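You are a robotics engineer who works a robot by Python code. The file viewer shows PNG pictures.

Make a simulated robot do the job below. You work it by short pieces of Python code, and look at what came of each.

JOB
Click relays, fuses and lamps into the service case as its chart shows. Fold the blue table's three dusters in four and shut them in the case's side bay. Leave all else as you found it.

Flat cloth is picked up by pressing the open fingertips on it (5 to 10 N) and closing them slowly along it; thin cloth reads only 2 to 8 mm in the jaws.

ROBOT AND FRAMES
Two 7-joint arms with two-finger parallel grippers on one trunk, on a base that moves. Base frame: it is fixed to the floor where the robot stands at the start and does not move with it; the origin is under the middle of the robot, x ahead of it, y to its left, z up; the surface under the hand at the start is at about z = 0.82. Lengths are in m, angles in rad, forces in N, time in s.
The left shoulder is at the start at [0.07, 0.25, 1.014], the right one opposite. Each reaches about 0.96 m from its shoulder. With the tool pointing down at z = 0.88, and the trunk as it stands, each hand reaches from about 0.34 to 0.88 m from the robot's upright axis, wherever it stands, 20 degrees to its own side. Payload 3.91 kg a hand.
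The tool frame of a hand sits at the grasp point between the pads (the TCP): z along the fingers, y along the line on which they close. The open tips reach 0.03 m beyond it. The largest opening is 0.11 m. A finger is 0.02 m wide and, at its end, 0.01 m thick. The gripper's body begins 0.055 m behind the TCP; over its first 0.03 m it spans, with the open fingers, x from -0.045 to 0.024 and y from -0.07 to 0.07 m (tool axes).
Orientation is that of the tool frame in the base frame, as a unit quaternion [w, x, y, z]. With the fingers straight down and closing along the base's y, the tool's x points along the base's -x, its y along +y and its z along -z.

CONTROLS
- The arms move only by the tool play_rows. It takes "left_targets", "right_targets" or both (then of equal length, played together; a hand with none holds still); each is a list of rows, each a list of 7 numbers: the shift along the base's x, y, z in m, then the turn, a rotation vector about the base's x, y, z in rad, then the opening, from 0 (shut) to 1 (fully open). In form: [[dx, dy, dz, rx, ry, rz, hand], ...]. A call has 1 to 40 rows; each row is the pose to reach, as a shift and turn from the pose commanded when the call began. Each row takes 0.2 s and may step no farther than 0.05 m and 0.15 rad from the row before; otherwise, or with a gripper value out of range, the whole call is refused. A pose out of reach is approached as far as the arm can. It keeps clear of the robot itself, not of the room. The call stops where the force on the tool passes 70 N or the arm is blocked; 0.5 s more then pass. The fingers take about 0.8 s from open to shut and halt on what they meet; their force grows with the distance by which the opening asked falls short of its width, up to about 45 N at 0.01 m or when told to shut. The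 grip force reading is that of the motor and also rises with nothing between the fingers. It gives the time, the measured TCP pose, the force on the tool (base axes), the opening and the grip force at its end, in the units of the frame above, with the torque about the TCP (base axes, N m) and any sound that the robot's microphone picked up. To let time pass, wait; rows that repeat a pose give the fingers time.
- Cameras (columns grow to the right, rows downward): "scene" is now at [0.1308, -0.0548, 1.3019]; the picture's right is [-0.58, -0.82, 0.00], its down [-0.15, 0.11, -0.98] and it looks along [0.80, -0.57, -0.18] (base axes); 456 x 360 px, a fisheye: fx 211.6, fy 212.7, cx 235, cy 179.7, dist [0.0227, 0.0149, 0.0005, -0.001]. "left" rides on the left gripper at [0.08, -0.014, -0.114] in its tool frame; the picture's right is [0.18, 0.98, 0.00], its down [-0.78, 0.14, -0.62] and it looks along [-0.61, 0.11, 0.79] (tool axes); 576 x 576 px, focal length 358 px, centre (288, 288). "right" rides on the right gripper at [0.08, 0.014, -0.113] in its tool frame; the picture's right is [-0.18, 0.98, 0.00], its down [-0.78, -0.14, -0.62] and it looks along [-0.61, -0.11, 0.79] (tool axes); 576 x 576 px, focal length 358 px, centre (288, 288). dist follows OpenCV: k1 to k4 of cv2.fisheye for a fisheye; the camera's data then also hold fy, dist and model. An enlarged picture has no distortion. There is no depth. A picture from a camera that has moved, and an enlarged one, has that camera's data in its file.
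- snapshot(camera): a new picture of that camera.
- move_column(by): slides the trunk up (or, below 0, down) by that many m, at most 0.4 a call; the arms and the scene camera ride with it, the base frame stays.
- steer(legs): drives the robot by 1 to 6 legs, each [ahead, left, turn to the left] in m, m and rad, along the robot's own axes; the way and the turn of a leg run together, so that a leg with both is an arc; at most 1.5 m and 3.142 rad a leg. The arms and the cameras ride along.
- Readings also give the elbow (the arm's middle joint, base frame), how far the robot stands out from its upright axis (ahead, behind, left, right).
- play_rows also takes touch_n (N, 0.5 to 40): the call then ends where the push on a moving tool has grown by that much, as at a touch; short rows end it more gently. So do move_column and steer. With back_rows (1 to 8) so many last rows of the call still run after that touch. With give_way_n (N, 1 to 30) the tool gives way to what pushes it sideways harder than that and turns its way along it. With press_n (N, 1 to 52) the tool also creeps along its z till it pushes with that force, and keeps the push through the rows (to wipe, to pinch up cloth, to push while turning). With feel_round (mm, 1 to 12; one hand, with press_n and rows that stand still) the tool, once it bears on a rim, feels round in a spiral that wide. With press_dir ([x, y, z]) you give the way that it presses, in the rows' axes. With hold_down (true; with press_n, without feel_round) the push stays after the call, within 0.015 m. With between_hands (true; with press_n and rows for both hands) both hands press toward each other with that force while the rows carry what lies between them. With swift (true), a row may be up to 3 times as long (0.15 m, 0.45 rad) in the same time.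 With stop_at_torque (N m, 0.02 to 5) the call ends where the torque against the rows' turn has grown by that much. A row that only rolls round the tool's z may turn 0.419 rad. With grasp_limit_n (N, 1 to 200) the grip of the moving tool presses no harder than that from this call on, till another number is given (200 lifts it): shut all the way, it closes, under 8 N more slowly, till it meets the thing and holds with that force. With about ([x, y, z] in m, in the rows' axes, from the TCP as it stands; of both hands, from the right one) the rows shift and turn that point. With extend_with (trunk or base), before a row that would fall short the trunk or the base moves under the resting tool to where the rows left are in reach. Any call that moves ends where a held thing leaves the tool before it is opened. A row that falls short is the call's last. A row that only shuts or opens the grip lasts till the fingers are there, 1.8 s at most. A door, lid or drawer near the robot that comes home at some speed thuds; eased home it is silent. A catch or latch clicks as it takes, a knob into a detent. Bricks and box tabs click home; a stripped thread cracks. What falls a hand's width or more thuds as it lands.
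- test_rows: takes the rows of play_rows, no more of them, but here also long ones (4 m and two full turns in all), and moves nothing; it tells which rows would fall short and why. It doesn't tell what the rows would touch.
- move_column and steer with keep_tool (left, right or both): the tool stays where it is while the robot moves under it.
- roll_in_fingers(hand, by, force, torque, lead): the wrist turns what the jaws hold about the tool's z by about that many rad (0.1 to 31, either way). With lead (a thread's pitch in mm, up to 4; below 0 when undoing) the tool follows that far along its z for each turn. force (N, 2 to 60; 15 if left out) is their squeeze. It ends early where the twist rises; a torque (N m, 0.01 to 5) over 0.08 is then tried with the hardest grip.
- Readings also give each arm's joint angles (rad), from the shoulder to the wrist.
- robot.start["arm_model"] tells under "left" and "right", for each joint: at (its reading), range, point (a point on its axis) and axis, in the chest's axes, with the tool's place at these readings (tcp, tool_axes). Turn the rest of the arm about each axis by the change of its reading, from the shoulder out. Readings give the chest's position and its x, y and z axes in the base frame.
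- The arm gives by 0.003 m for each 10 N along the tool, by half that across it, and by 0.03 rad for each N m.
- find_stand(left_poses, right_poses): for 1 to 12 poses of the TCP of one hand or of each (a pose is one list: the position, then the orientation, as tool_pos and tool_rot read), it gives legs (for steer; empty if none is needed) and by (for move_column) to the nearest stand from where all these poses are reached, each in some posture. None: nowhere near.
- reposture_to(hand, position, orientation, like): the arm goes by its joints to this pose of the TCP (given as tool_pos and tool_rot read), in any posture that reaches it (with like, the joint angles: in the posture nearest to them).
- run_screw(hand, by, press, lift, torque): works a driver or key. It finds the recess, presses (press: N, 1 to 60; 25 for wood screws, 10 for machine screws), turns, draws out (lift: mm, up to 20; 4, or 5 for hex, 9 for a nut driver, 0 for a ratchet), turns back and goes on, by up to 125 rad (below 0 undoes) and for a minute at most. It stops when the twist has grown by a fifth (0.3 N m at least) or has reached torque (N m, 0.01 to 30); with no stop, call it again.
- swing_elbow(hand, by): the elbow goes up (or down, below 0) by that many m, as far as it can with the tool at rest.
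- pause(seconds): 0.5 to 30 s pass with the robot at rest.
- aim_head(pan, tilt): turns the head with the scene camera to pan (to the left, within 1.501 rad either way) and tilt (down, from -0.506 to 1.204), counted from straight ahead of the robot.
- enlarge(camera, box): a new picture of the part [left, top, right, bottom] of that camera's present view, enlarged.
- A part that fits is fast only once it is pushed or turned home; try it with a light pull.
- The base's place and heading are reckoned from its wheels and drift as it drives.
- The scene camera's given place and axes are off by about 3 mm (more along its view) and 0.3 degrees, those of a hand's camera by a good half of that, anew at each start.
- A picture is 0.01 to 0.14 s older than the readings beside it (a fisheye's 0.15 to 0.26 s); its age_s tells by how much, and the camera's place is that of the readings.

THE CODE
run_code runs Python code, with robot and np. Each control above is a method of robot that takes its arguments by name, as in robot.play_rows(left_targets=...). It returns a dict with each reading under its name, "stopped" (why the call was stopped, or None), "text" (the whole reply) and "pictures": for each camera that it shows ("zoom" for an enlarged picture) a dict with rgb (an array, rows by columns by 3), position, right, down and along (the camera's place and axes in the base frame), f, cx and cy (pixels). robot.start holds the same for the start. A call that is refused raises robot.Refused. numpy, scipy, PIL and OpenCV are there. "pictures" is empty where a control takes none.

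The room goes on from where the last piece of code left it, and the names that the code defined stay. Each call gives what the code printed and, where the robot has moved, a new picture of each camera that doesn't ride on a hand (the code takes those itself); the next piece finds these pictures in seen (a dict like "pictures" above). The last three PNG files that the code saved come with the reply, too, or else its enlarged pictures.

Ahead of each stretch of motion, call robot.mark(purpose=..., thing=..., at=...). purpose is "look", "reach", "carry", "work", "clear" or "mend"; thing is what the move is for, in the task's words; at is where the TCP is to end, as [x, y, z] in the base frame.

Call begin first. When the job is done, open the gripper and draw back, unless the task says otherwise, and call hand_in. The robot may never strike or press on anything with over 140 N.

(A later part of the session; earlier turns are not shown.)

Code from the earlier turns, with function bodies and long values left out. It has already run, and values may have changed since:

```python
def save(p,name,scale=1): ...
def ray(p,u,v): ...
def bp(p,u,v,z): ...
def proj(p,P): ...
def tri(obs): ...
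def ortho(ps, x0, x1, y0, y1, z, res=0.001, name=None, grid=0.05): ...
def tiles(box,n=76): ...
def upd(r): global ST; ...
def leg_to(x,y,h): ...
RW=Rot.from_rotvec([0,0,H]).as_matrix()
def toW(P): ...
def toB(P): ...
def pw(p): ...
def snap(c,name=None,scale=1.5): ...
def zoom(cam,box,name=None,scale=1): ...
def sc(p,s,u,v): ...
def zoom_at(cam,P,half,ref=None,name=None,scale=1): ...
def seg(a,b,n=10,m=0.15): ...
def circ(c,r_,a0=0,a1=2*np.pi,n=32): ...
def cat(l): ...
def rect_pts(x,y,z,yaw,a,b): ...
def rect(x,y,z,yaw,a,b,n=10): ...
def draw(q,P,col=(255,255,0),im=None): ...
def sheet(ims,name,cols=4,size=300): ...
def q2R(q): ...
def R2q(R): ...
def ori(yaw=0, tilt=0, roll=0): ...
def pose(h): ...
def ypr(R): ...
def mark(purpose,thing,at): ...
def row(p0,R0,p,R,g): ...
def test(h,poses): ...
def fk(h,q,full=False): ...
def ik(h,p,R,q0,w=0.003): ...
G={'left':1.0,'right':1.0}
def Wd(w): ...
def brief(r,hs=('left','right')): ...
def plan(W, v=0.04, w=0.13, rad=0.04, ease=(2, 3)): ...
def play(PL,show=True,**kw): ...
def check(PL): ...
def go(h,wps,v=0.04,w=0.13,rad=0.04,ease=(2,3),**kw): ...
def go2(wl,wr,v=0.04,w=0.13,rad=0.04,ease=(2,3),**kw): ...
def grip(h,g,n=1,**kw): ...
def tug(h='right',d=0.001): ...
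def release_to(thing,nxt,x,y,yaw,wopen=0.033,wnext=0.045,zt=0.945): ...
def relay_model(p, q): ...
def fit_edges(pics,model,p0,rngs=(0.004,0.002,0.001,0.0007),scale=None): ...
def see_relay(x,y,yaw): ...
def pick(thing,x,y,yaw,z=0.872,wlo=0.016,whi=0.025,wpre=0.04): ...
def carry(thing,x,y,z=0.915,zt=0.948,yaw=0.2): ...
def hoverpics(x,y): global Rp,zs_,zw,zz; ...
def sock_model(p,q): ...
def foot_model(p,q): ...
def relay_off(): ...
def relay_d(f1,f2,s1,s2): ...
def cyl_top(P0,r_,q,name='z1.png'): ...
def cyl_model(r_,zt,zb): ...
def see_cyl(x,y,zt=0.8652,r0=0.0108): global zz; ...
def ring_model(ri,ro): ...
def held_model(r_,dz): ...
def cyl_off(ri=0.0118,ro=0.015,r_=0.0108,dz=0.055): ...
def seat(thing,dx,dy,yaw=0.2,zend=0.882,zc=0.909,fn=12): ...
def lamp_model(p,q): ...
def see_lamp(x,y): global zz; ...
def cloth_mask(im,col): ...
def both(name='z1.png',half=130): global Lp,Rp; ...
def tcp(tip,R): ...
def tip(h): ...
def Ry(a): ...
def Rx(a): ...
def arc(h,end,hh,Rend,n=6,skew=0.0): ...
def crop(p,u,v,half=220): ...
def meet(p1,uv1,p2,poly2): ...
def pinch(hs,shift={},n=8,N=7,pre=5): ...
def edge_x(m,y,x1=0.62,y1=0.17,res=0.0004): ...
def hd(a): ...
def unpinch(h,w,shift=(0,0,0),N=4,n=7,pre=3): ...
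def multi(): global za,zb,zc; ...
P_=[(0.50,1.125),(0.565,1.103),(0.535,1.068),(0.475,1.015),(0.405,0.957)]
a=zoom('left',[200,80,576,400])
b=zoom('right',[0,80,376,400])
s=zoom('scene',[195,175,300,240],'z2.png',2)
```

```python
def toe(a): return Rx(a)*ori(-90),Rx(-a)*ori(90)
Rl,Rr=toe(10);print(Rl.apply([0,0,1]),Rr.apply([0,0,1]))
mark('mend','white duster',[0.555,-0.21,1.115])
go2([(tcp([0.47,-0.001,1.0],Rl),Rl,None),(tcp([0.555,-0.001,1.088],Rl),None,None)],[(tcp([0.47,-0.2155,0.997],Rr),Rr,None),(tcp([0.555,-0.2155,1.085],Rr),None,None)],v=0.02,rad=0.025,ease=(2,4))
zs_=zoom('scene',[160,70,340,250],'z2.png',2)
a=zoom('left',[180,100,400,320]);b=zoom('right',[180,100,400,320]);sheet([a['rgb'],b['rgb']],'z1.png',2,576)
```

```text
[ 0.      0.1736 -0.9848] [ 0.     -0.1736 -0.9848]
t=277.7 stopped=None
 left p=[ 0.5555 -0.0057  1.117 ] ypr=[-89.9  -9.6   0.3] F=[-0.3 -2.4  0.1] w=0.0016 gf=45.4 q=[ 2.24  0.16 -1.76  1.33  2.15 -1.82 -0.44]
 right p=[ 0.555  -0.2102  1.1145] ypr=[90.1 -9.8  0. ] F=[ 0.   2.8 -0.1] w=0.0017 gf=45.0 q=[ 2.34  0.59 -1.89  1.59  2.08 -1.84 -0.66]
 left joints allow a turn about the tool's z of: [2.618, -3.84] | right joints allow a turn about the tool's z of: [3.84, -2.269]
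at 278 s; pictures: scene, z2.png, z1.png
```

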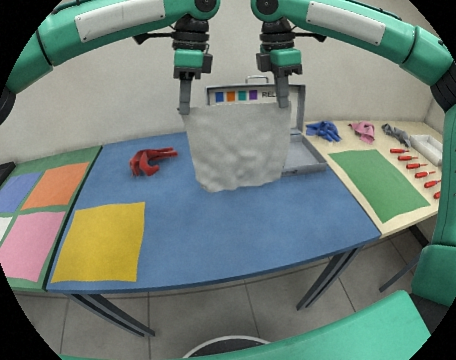

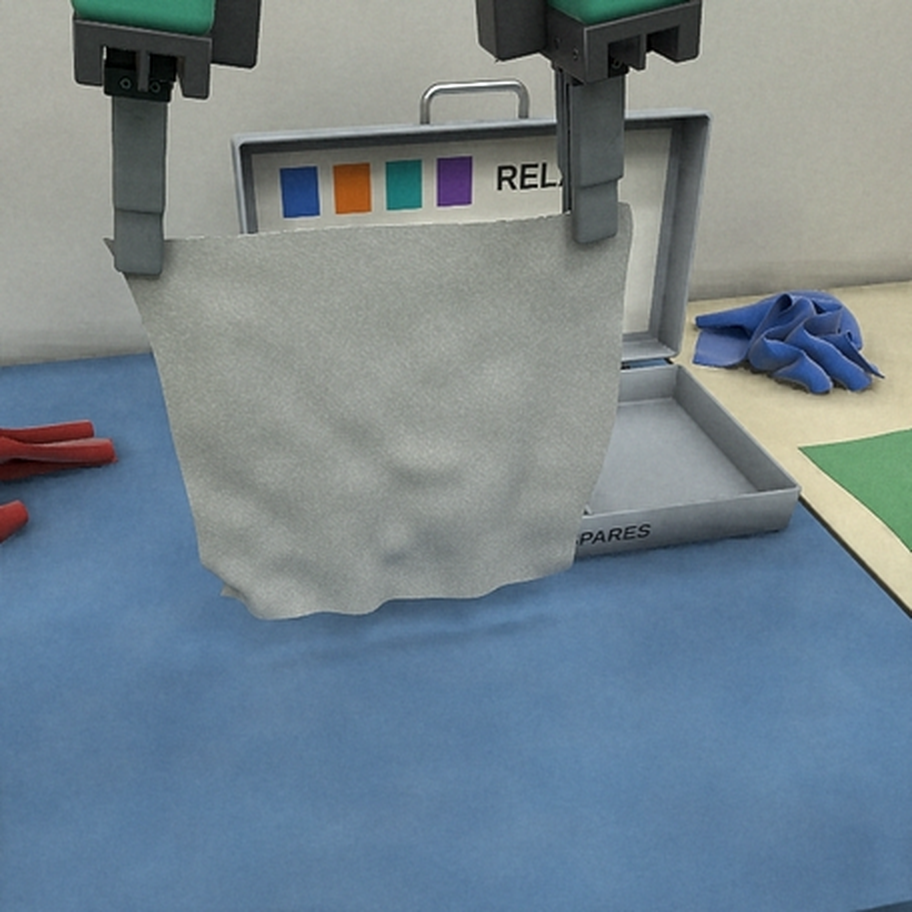

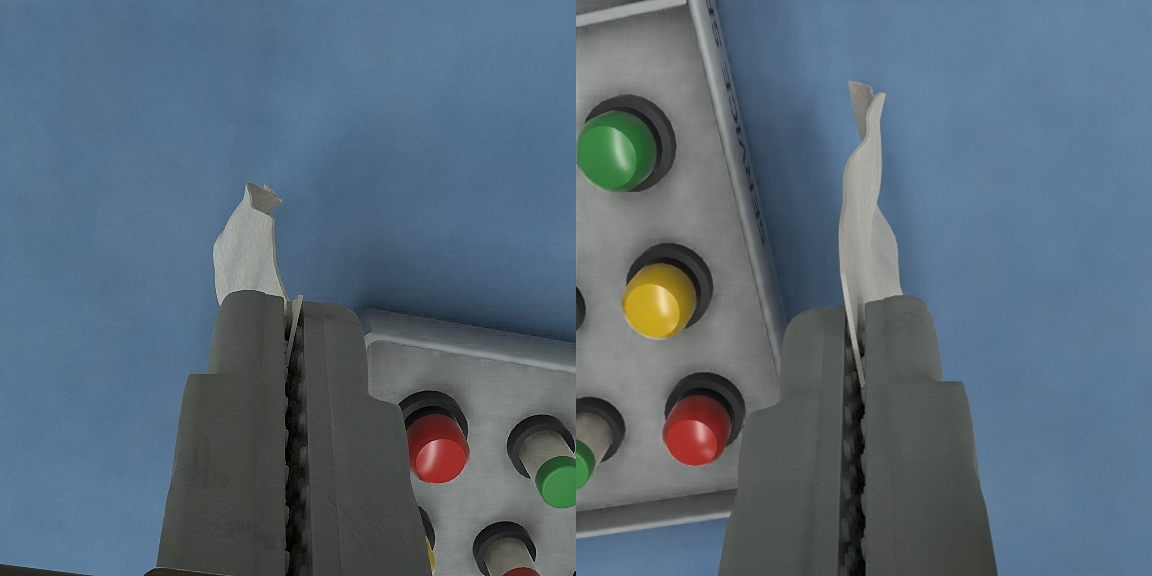

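```python
def bpx(p,u,v,x):
    d=ray(p,u,v);o=np.array(p['position']);return o+d*(x-o[0])/d[0]
for uv in[(104,238),(630,204),(574,568),(200,560),(222,596),(268,618),(160,360),(618,390)]: print(uv,bpx(*sc(zs_,2,*uv),0.555))
mark('work','white duster',[0.405,-0.21,0.957])
P_=[(0.53,1.048),(0.472,0.99),(0.405,0.929)]
go2([(tcp([x,-0.002,z+0.003],Rl),None,None) for x,z in P_],[(tcp([x,-0.215,z],Rr),None,None) for x,z in P_],v=0.016,rad=0.02,ease=(3,3))
Lp=snap('left');Rp=snap('right')
a=zoom('left',[200,80,576,400]);b=zoom('right',[0,80,376,400]);sheet([a['rgb'],b['rgb']],'z1.png',2,640)
s=zoom('scene',[195,175,300,240],'z2.png',2)
ortho(s,0.38,0.60,-0.28,0.04,0.823,0.0004,'o.png',grid=0.02)
```

```text
(104, 238) [0.555  0.0149 1.1   ]
(630, 204) [ 0.555  -0.2337  1.0978]
(574, 568) [ 0.555  -0.2404  0.8647]
(200, 560) [ 0.555  -0.0046  0.911 ]
(222, 596) [ 0.555  -0.0141  0.8812]
(268, 618) [ 0.555  -0.0402  0.858 ]
(160, 360) [ 0.555  -0.0005  1.039 ]
(618, 390) [ 0.555  -0.2467  0.9946]
t=282.1 stopped=None
 left p=[ 0.4048 -0.0071  0.9617] ypr=[-89.9  -9.8   0.2] F=[-0.1 -0.   0.1] w=0.0016 gf=44.9 q=[ 2.19  0.23 -1.79  1.97  2.12 -1.47  0.02]
 right p=[ 0.4045 -0.2106  0.9587] ypr=[90.1 -9.9 -0. ] F=[0.4 0.2 0.1] w=0.0017 gf=45.6 q=[ 2.3   0.8  -1.95  2.26  2.01 -1.57 -0.25]
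 left joints allow a turn about the tool's z of: [3.142, -3.665] | right joints allow a turn about the tool's z of: [3.491, -2.793]
at 283 s; pictures: scene, z1.png, z2.png, o.png
```

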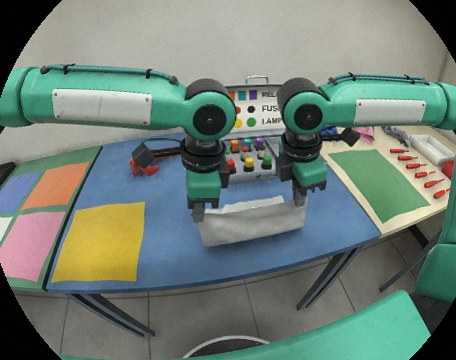

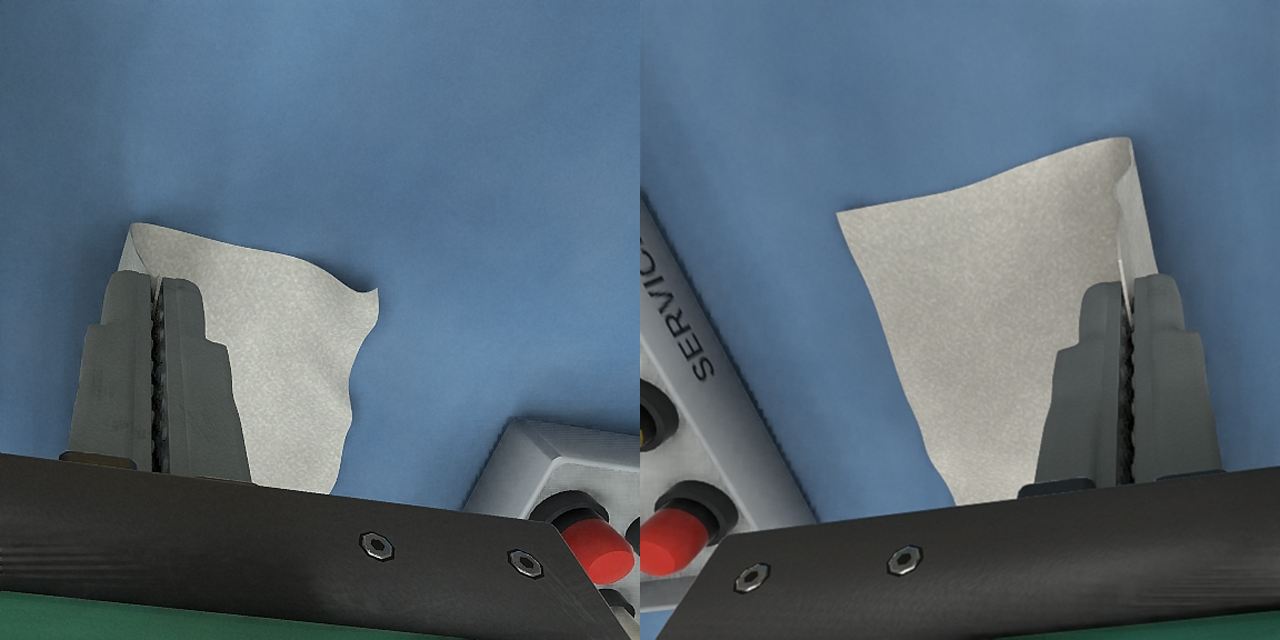

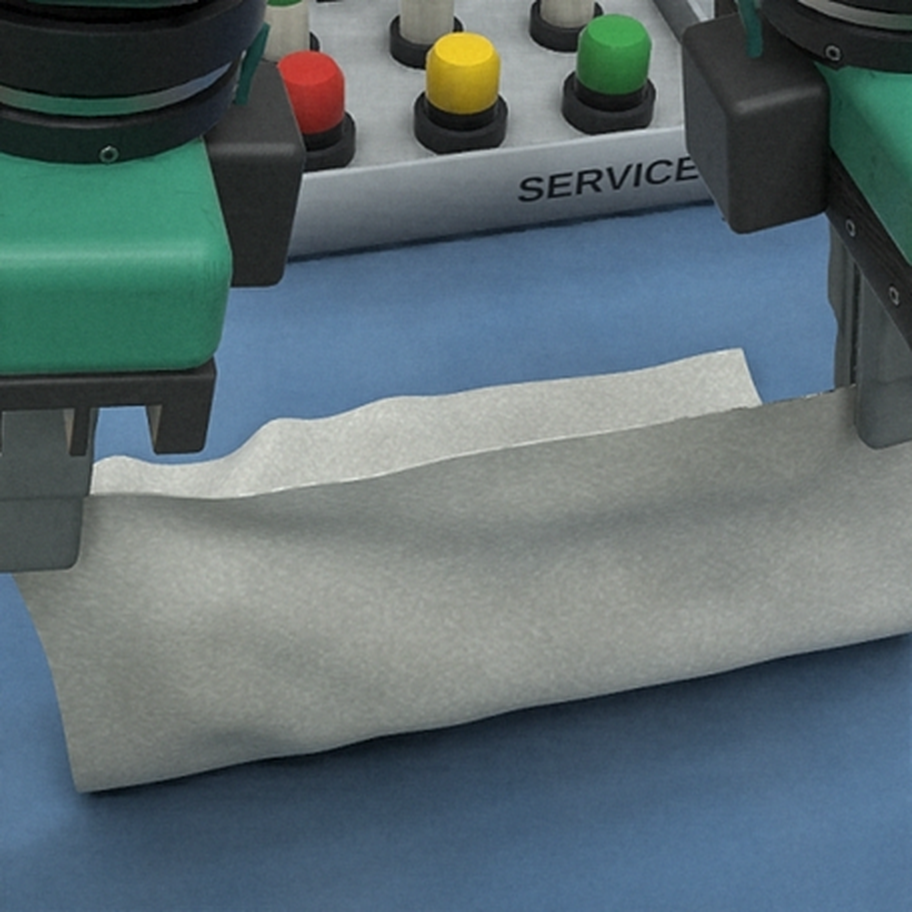

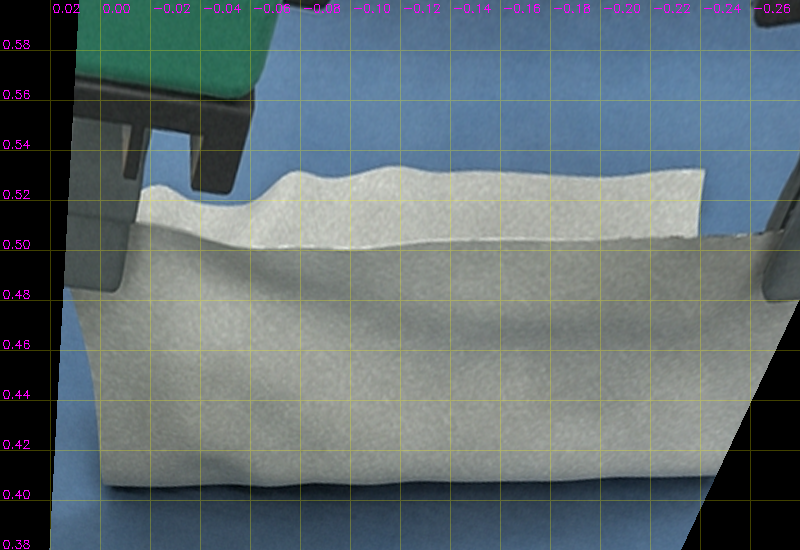

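```python
mark('work','white duster',[0.528,-0.215,0.858])
Rl2,Rr2=Ry(15)*toe(7)[0],Ry(15)*toe(7)[1]
go2(arc('left',[0.513,-0.007,0.832],0.022,Rl2,4),arc('right',[0.519,-0.220,0.829],0.022,Rr2,4),v=0.018,rad=0.02)
a2=zoom('right',[68,10,508,450]);a3=zoom('left',[68,10,508,450])
sheet([a3['rgb'],a2['rgb']],'z1.png',2,576)
```

```text
t=285.3 stopped=None
 left p=[ 0.5205 -0.0108  0.8606] ypr=[-92.   -6.9 -14.6] F=[-0.2 -0.3  0.5] w=0.0016 gf=45.1 q=[ 1.9   0.2  -1.9   1.58  2.1  -1.51 -0.33]
 right p=[ 0.5262 -0.2161  0.8572] ypr=[92.  -6.8 15. ] F=[0.1 0.7 0.2] w=0.0017 gf=44.4 q=[ 1.99  0.67 -2.05  1.81  1.99 -1.54 -0.59]
 left joints allow a turn about the tool's z of: [2.793, -3.84] | right joints allow a turn about the tool's z of: [3.84, -2.443]
at 285 s; pictures: scene, z1.png
```

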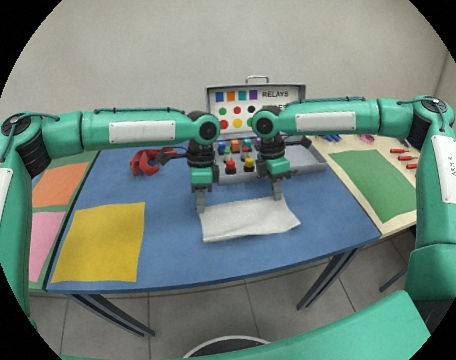

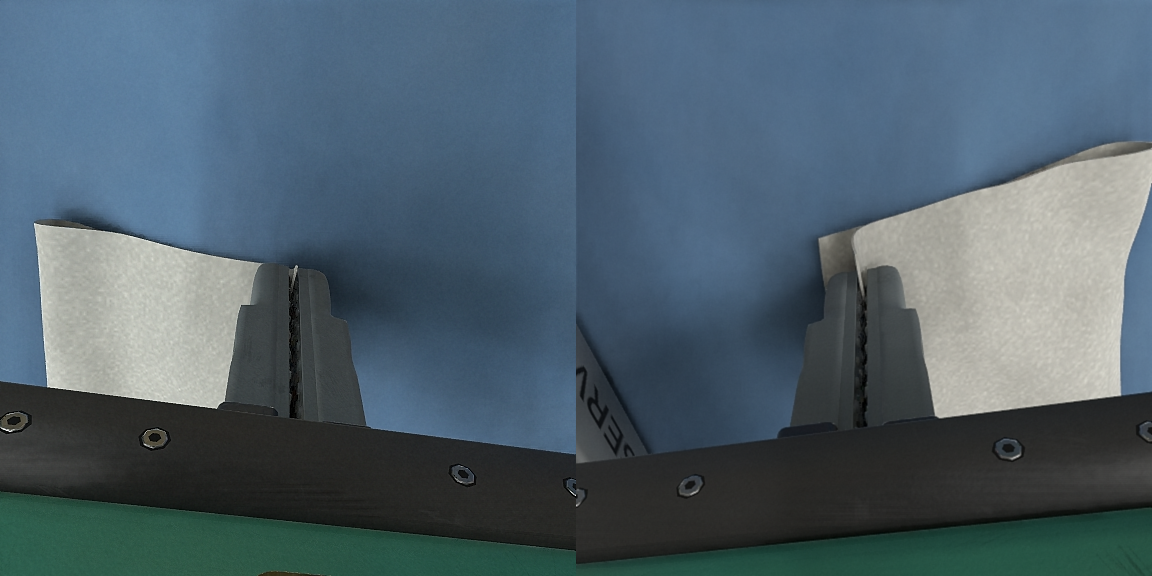

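```python
mark('clear','white duster',[0.535,-0.22,0.9])
Rl,Rr=Ry(4)*toe(4)[0],Ry(4)*toe(4)[1]
go2([(tcp([0.524,-0.007,0.832],Rl),Rl,Wd(0.016)),(tcp([0.535,-0.007,0.840],Rl),None,Wd(0.02))],
    [(tcp([0.530,-0.220,0.829],Rr),Rr,Wd(0.016)),(tcp([0.541,-0.220,0.837],Rr),None,Wd(0.02))],v=0.01,rad=0.006,ease=(1,0),show=False)
mark('reach','white duster',[0.472,-0.218,0.852])
go2([([0.535,0.0,0.92],ori(-90),None),([0.49,0.25,0.945],None,Wd(0.05)),([0.465,0.383,0.93],None,Wd(0.056))],
    [([0.538,-0.22,0.90],ori(80),None),([0.50,-0.22,0.905],ori(40),Wd(0.056)),([0.472,-0.218,0.888],ori(0),None)],w=0.145,rad=0.025)
Rp=snap('right','r.png');zs_=zoom_at('scene',[0.47,-0.12,0.83],55,None,'z2.png',2)
ortho(Rp,0.39,0.56,-0.30,-0.13,0.823,0.17/700,'o.png',grid=0.01)
```

```text
t=291.1 stopped=None
 left p=[0.4654 0.3831 0.9297] ypr=[-89.9   0.4   0.3] F=[0.1 0.  0.1] w=0.0566 gf=0.1 q=[ 2.18  1.28 -1.96  2.07  1.81 -1.65 -0.8 ]
 right p=[ 0.4722 -0.2179  0.8872] ypr=[ 0.  -0.2 -0.4] F=[0.1 0.2 0.1] w=0.0559 gf=0.0 q=[ 2.23  0.81 -2.17  2.13  1.91 -1.28  1.13]
 left joints allow a turn about the tool's z of: [2.094, -3.84] | right joints allow a turn about the tool's z of: [1.92, -4.189]
at 291 s; pictures: scene, r.png, z2.png, o.png
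```

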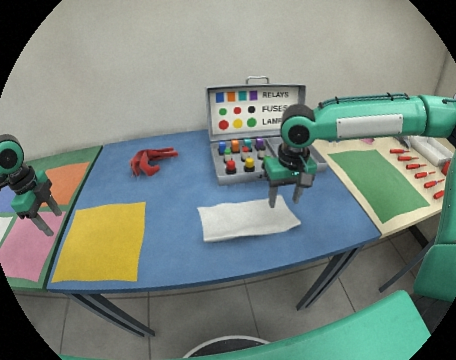

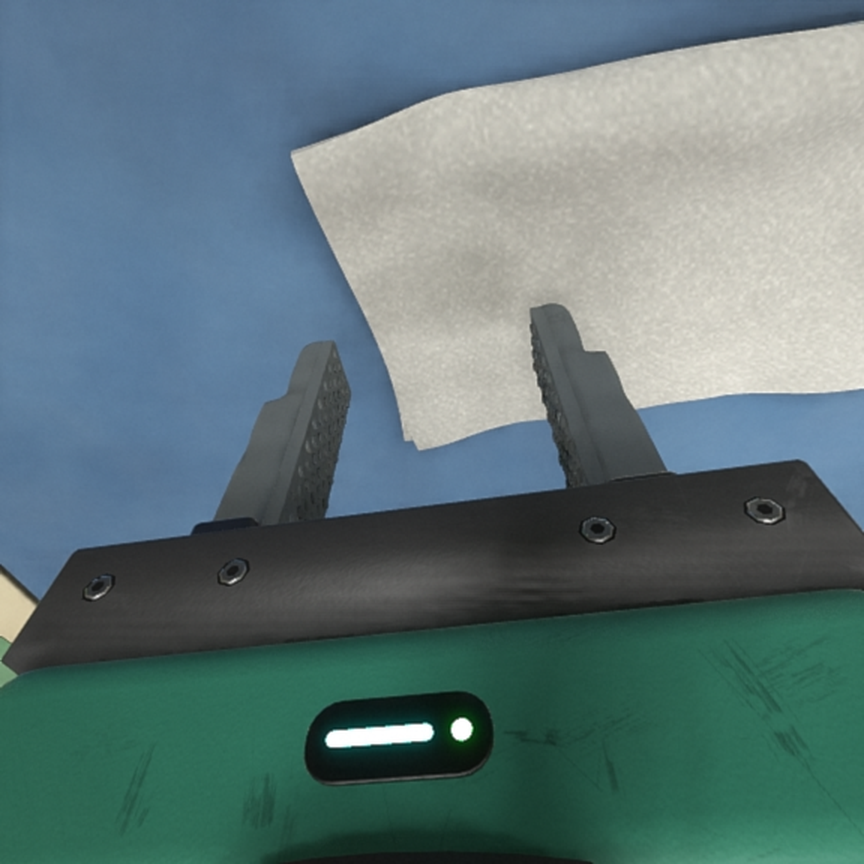

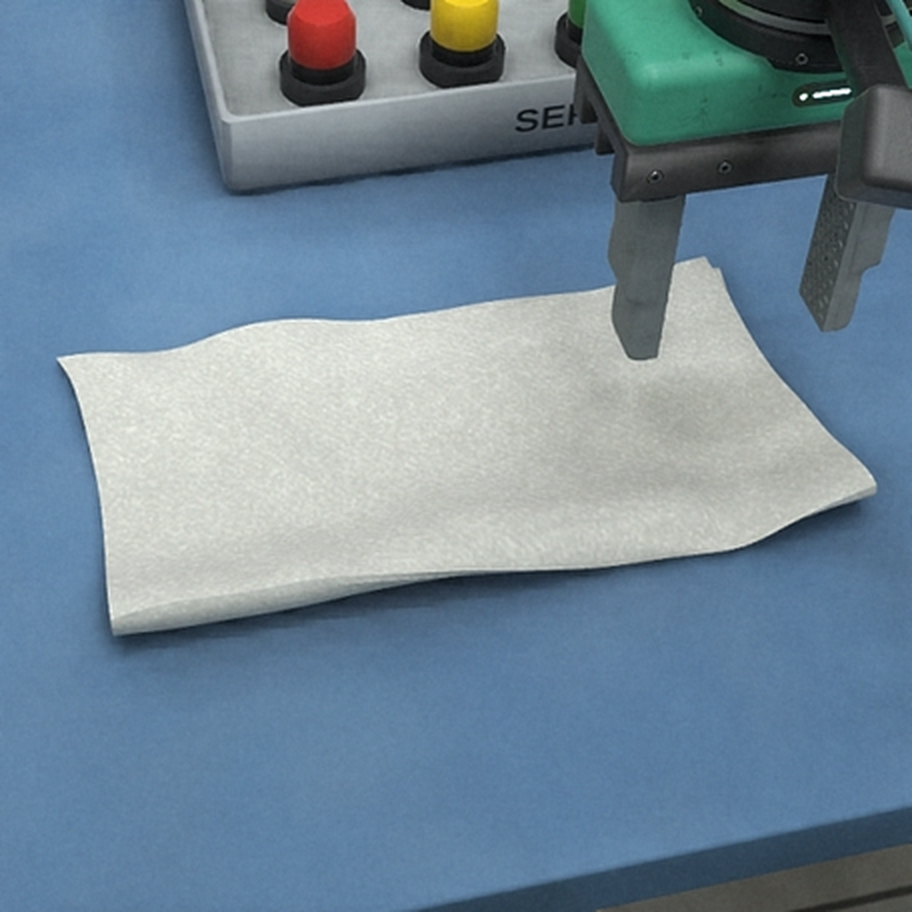

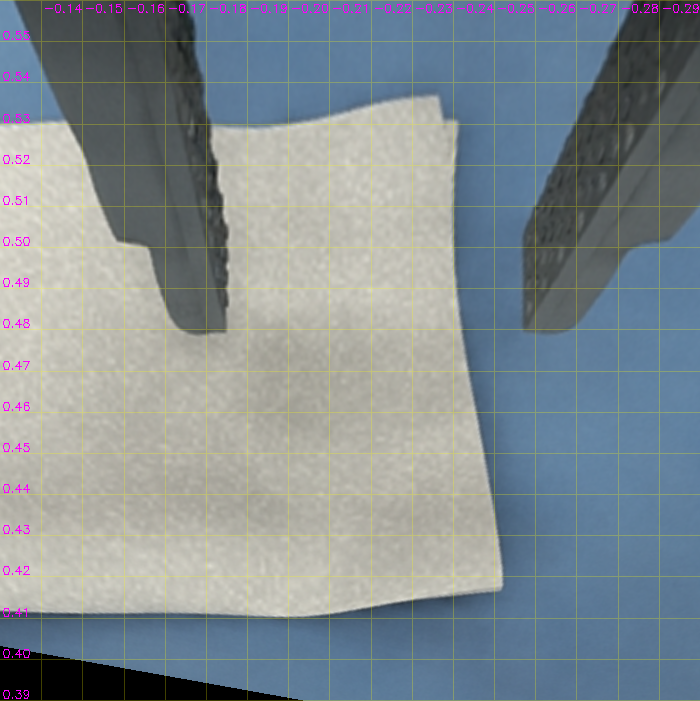

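```python
def squeeze(h,w1,shift,N=6,n=4,pre=4):
    g=G[h];g1=Wd(w1);s=RW@np.array(shift,float)
    rows=[[0,0,0,0,0,0,g]]*pre+[[*(s*(i+1)/n),0,0,0,g+(g1-g)*(i+1)/n] for i in range(n)]+[[*s,0,0,0,g1]]
    r=upd(robot.play_rows(**{h+'_targets':[[float(x) for x in r_] for r_ in rows]},press_n=N));G[h]=g1;brief(r,[h]);return r
go('right',[([0.474,-0.219,0.854],ori(6),Wd(0.058))],v=0.015,ease=(1,1),show=False)
mark('work','white duster',[0.474,-0.192,0.85])
squeeze('right',0.036,0.011*hd(96))
a=zoom('right',[130,40,450,360],'z1.png',1.5);zs_=zoom_at('scene',[0.47,-0.21,0.83],28,None,'z2.png',2)
```

```text
t=294.5 stopped=None
 right p=[ 0.4735 -0.2083  0.8499] ypr=[ 5.8 -0.1  0.3] F=[-0.1 -2.3  6.1] w=0.0358 gf=0.1 q=[ 2.14  0.79 -2.17  2.14  1.83 -1.22  1.08]
 right joints allow a turn about the tool's z of: [1.92, -4.014]
at 295 s; pictures: scene, z1.png, z2.png
```

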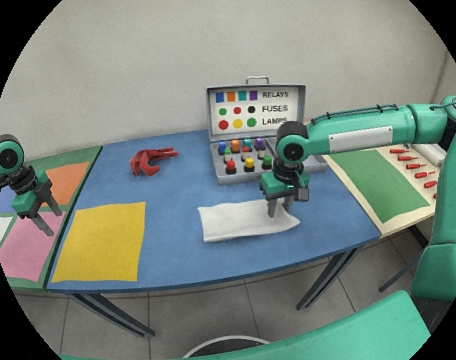

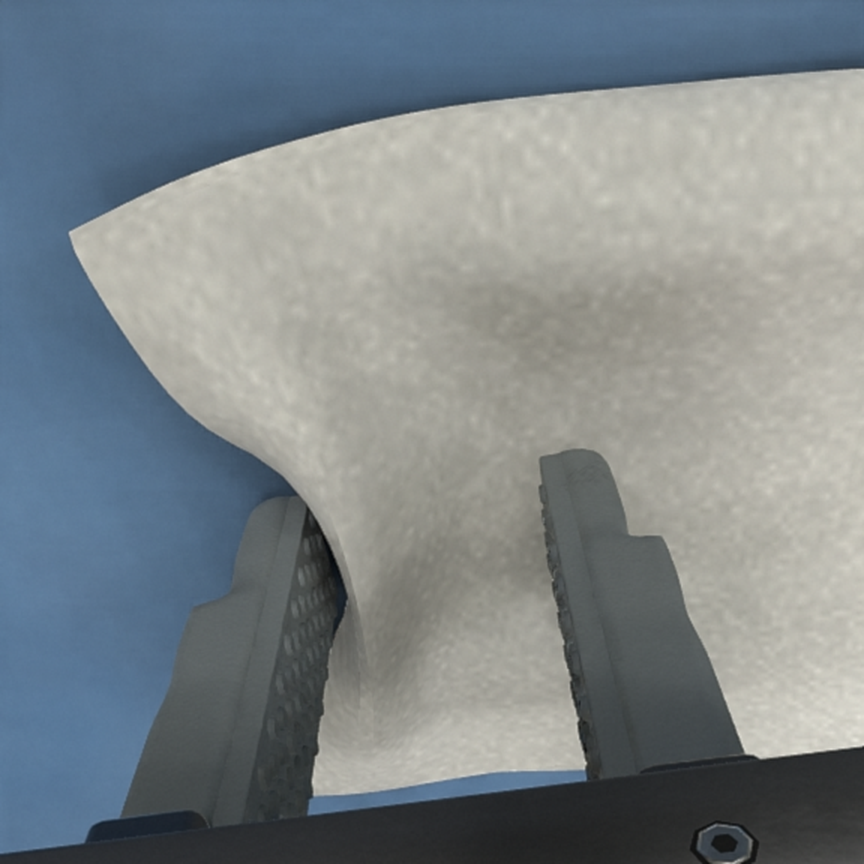

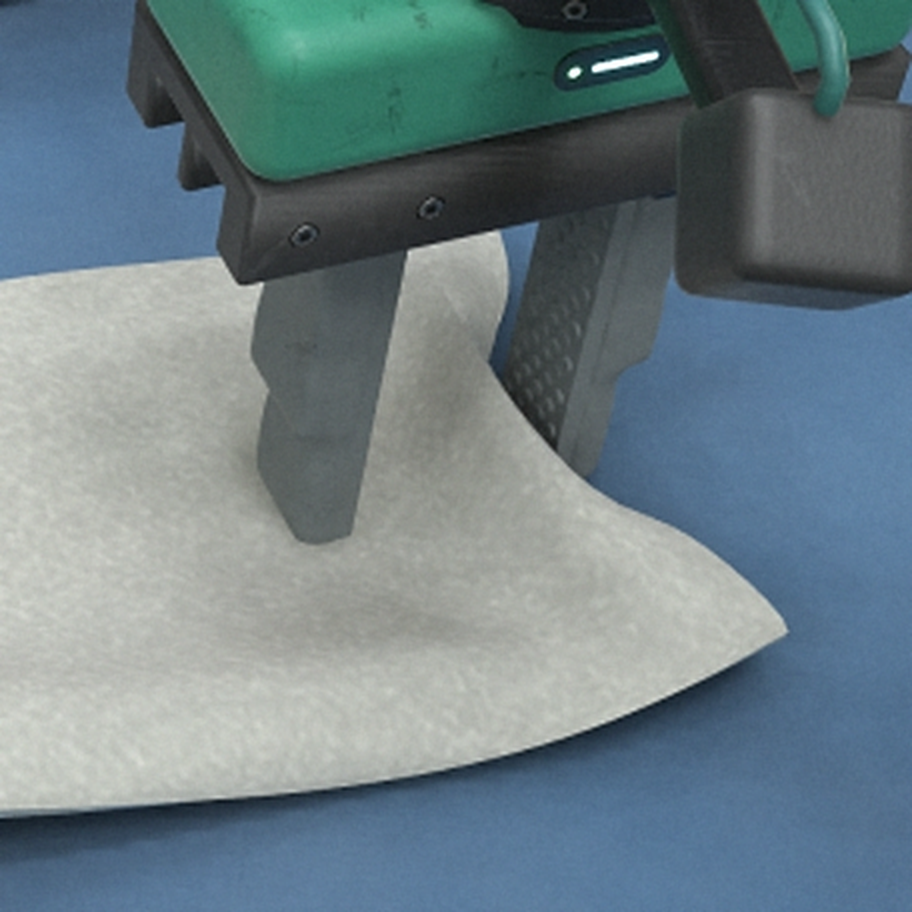

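```python
squeeze('right',0.0,0.016*hd(96),n=6,pre=1)
a=zoom('right',[130,40,450,360],'z1.png',1.5);zs_=zoom_at('scene',[0.47,-0.2,0.83],28,None,'z2.png',2)
```

```text
t=296.3 stopped=None
 right p=[ 0.4718 -0.1927  0.8499] ypr=[ 5.8 -0.   0.2] F=[ 1.1 -4.4  6.6] w=0.0023 gf=33.4 q=[ 2.13  0.76 -2.16  2.14  1.83 -1.21  1.12]
 right joints allow a turn about the tool's z of: [1.92, -4.014]
at 296 s; pictures: scene, z1.png, z2.png
```

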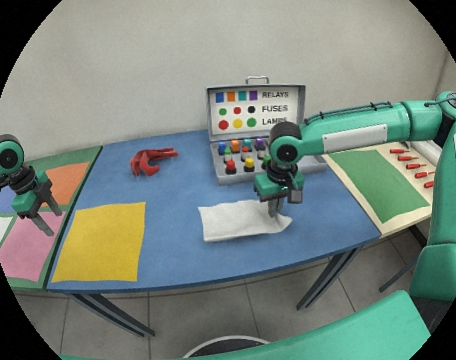

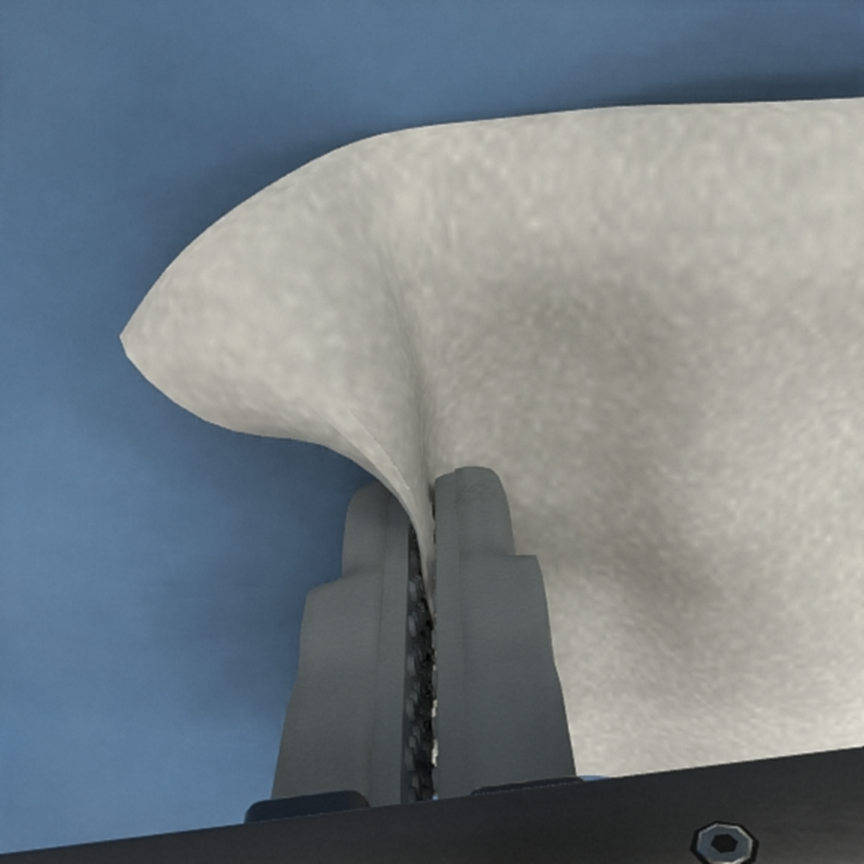

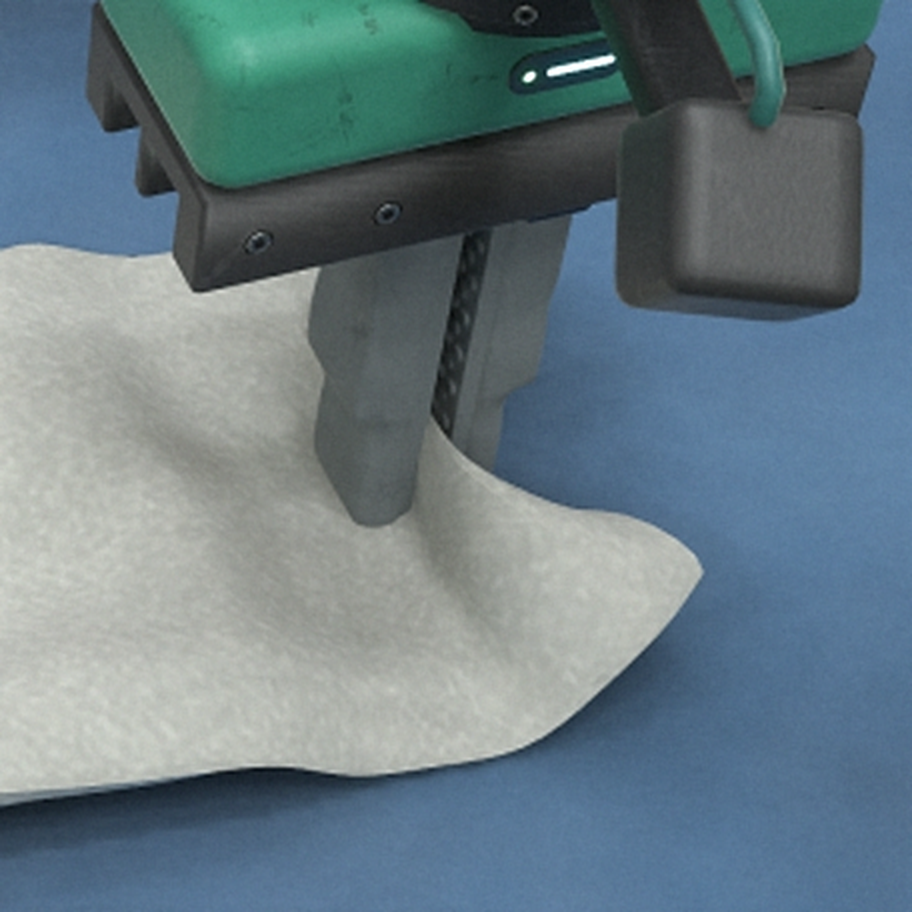

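```python
mark('carry','white duster',[0.475,-0.20,0.94])
go('right',[([0.475,-0.20,0.94],ori(15),None)],v=0.018,ease=(1,1))
a=zoom('right',[100,20,480,400],'z1.png',1.5);zs_=zoom_at('scene',[0.47,-0.16,0.87],42,None,'z2.png',2)
```

```text
t=298.0 stopped=None
 right p=[ 0.4737 -0.2     0.9375] ypr=[15.1 -0.1  0.3] F=[-0.   0.1  0. ] w=0.0023 gf=33.1 q=[ 2.25  0.79 -2.05  2.09  1.99 -1.38  0.87]
 right joints allow a turn about the tool's z of: [2.269, -4.014]
at 298 s; pictures: scene, z1.png, z2.png
```

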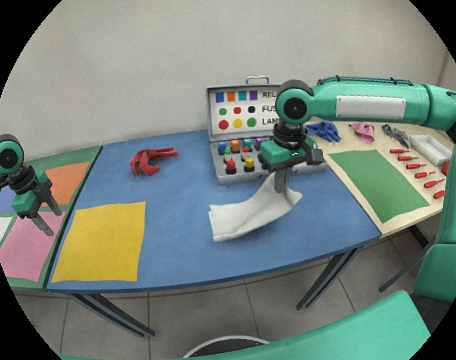

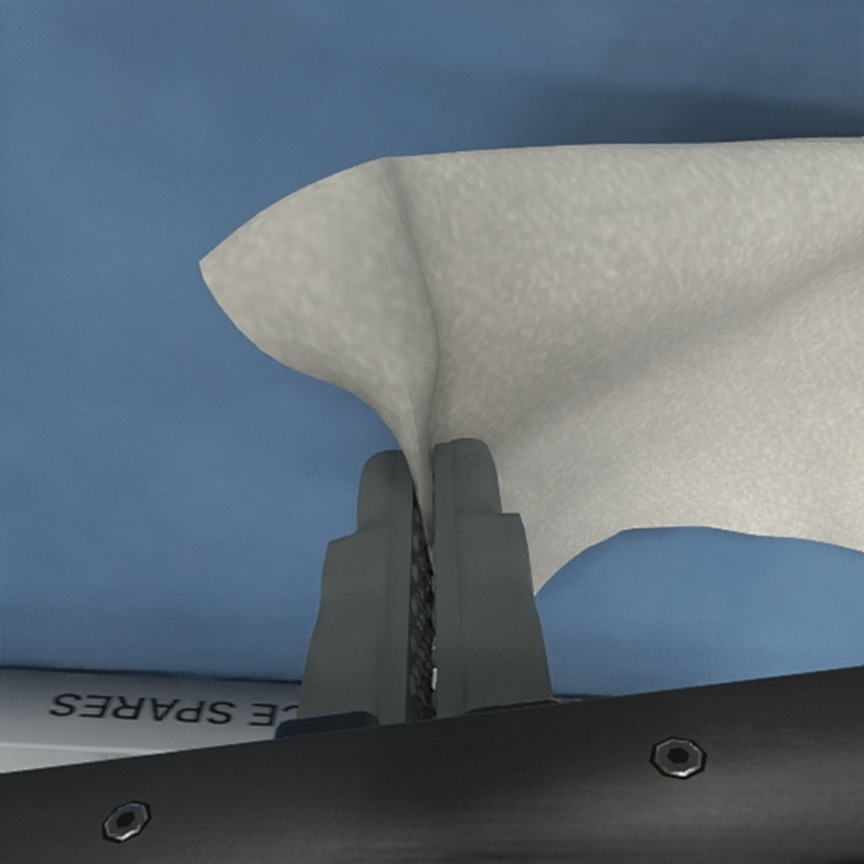

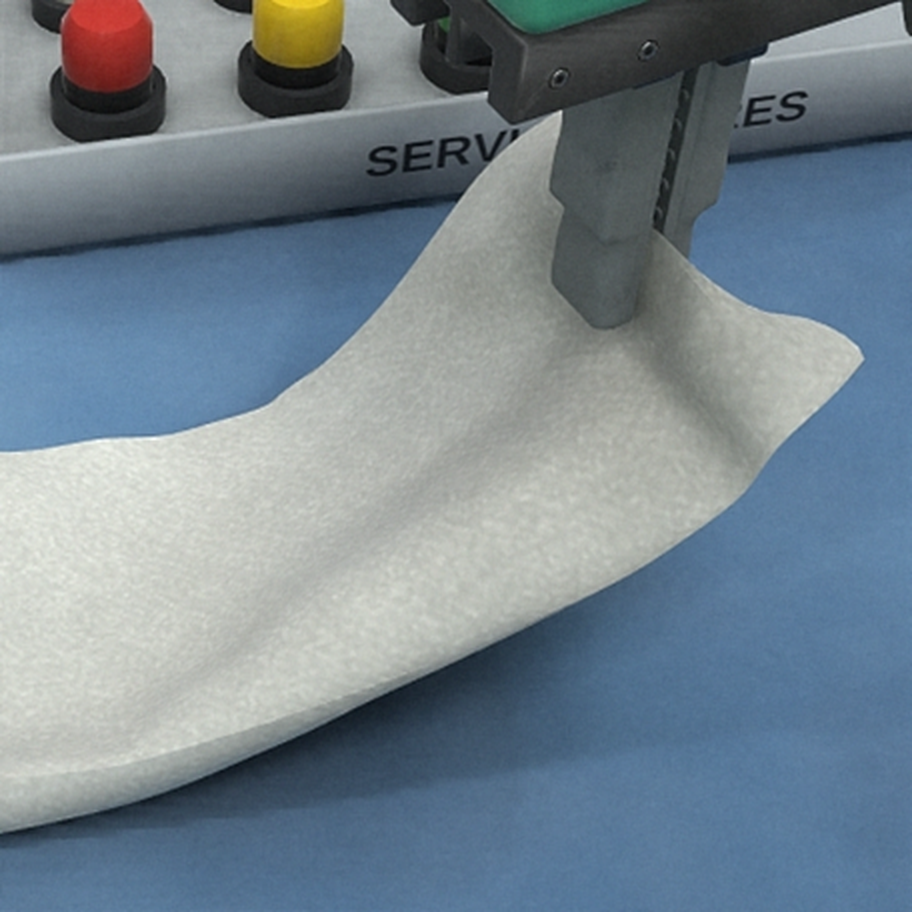

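```python
mark('carry','white duster',[0.57,-0.363,1.07])
go('right',[(tcp([0.478,-0.215,1.035],ori(-5)),ori(-5),None),(tcp([0.53,-0.34,1.045],ori(-65)),ori(-65),None),(tcp([0.57,-0.363,1.04],ori(-90)),ori(-90),None)],v=0.025,w=0.11,rad=0.04,ease=(2,4))
Rp=snap('right','r.png');zs_=zoom_at('scene',[0.6,-0.36,0.93],55,None,'z2.png',2)
```

```text
t=302.7 stopped=None
 right p=[ 0.5715 -0.363   1.0698] ypr=[-90.1   0.3  -0.4] F=[ 0.2 -0.   0. ] w=0.0024 gf=33.5 q=[ 2.44  0.87 -2.18  1.58  2.09 -1.68  2.14]
 right joints allow a turn about the tool's z of: [0.873, -5.236]
at 303 s; pictures: scene, r.png, z2.png
```

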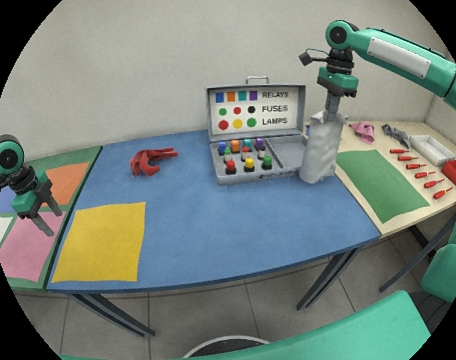

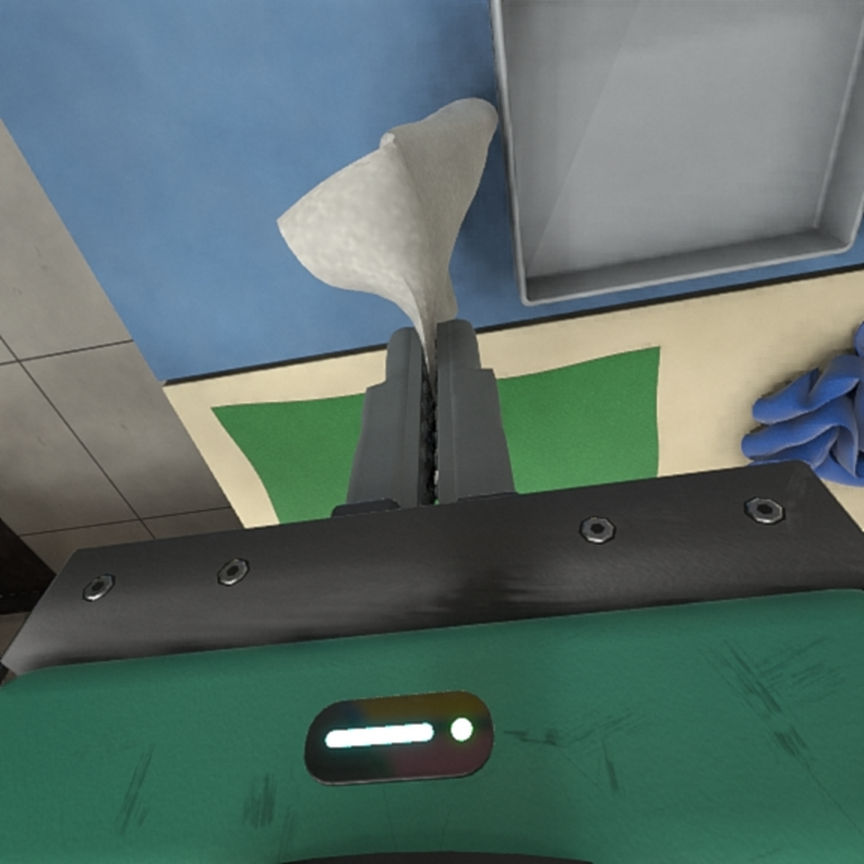

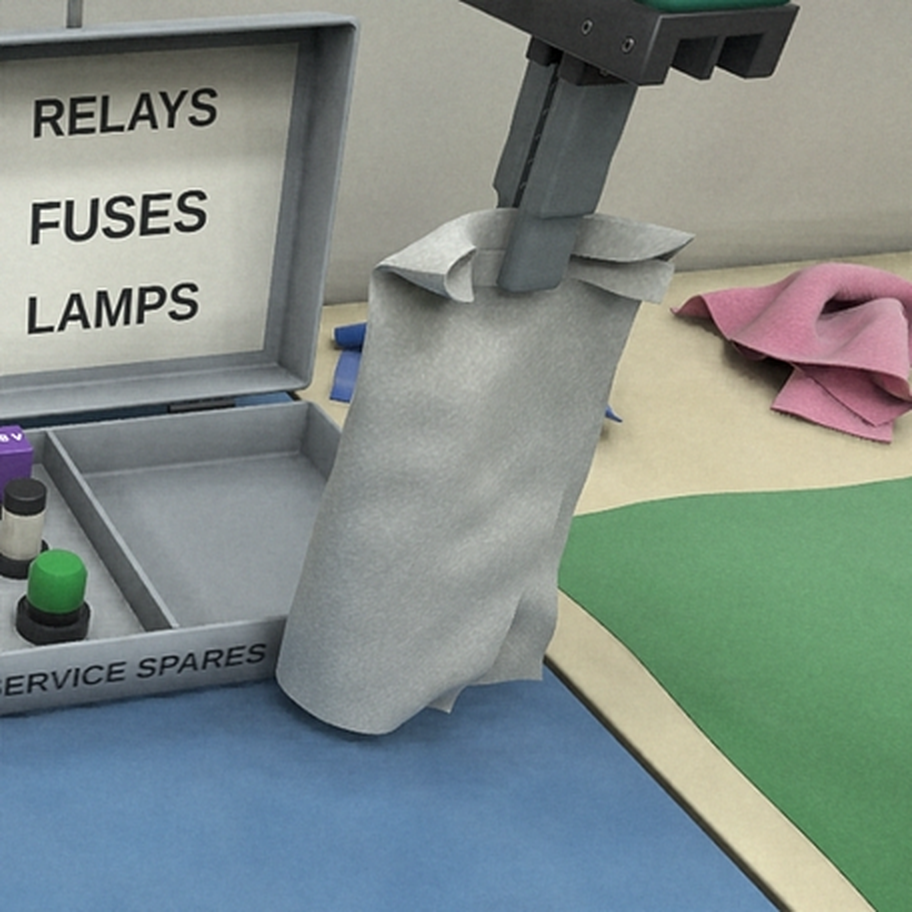

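```python
R9=ori(-90)
mark('work','white duster',[0.76,-0.363,0.945])
go('right',[(tcp([x,-0.363,z],R9),R9,None) for x,z in [(0.60,1.062),(0.635,1.052),(0.657,1.018),(0.708,0.965),(0.758,0.915)]],v=0.016,rad=0.02,ease=(2,3))
Rp=snap('right','r.png');zs_=zoom_at('scene',[0.70,-0.36,0.87],35,None,'z2.png',2)
```

```text
t=307.2 stopped=None
 right p=[ 0.7572 -0.3623  0.9449] ypr=[-89.9  -0.2  -0. ] F=[ 0.2 -0.  -0.1] w=0.0024 gf=32.7 q=[ 2.    0.55 -2.15  0.94  2.07 -1.51  1.84]
 right joints allow a turn about the tool's z of: [1.222, -4.887]
at 307 s; pictures: scene, r.png, z2.png
```

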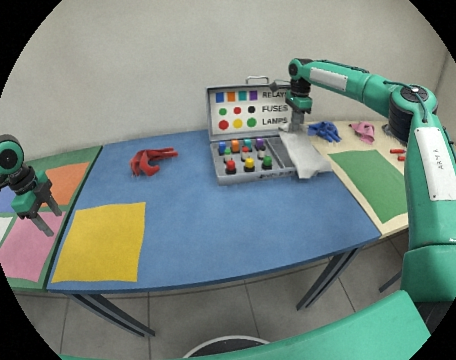

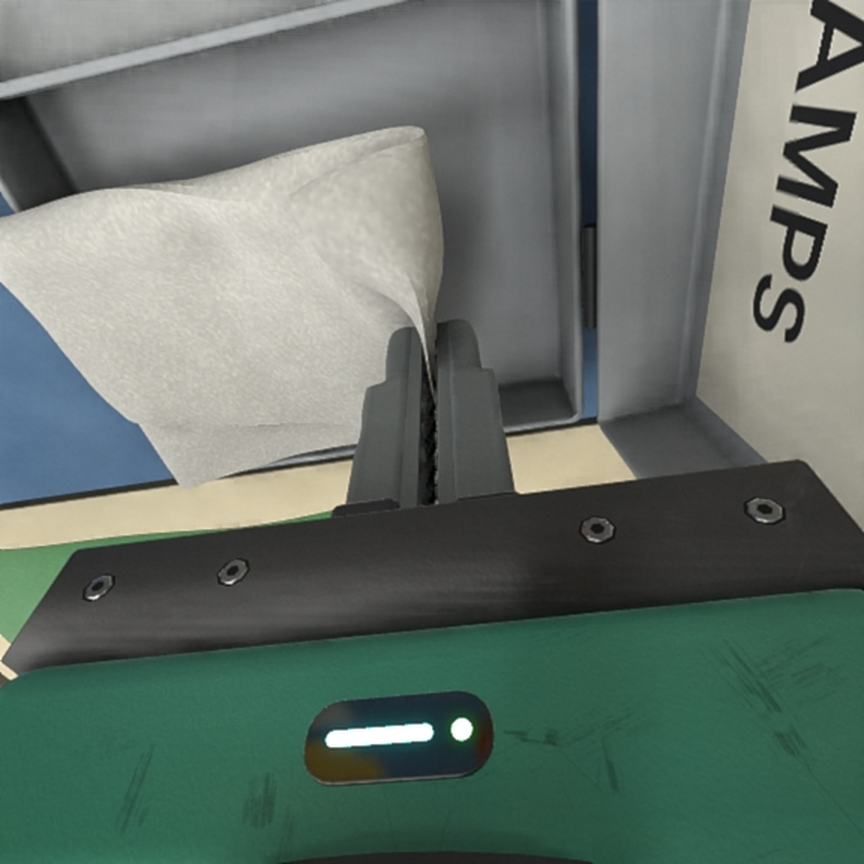

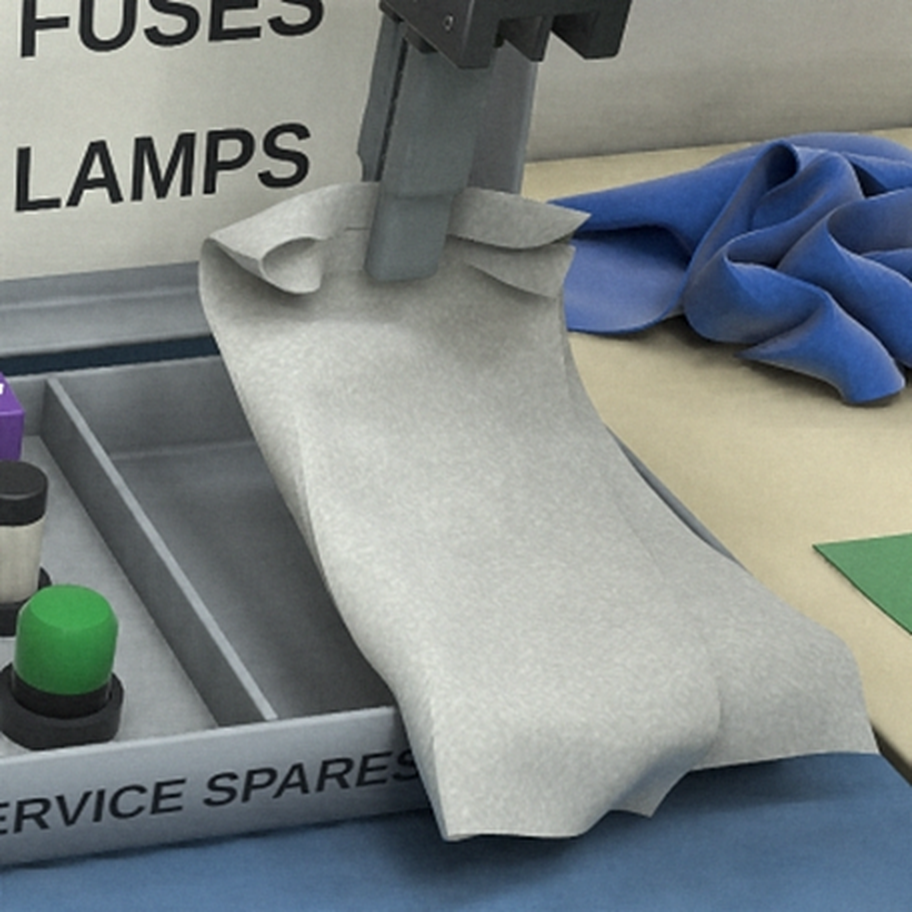

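```python
print('T corner',tri([sc(Rp,1.5,188,488),sc(zs_,2,878,755)]),'B corner',tri([sc(Rp,1.5,137,424),sc(zs_,2,655,818)]),'tube end',bp(*sc(zs_,2,447,838),0.85))
mark('mend','white duster',[0.675,-0.352,1.07])
go('right',[(tcp([x,y,z],R9),R9,None) for x,y,z in [(0.755,-0.356,0.985),(0.73,-0.352,1.05),(0.675,-0.352,1.047)]],v=0.018,rad=0.025,ease=(2,4))
Rp=snap('right','r.png');zs_=zoom_at('scene',[0.67,-0.36,0.93],42,None,'z2.png',2)
```

```text
T corner (array([ 0.599 , -0.4631,  0.8339]), [[-0.1, -6.5], [9.0, -5.6]]) B corner (array([ 0.5959, -0.4056,  0.8292]), [[-1.3, -22.1], [28.5, -14.8]]) tube end [ 0.5683 -0.3083  0.85  ]
t=310.4 stopped=None
 right p=[ 0.6756 -0.3522  1.0771] ypr=[-89.9  -0.1   0.1] F=[ 0.   0.3 -0.1] w=0.0024 gf=33.1 q=[ 2.28  0.64 -2.16  1.17  2.12 -1.68  1.96]
 right joints allow a turn about the tool's z of: [1.047, -5.061]
at 311 s; pictures: scene, r.png, z2.png
```

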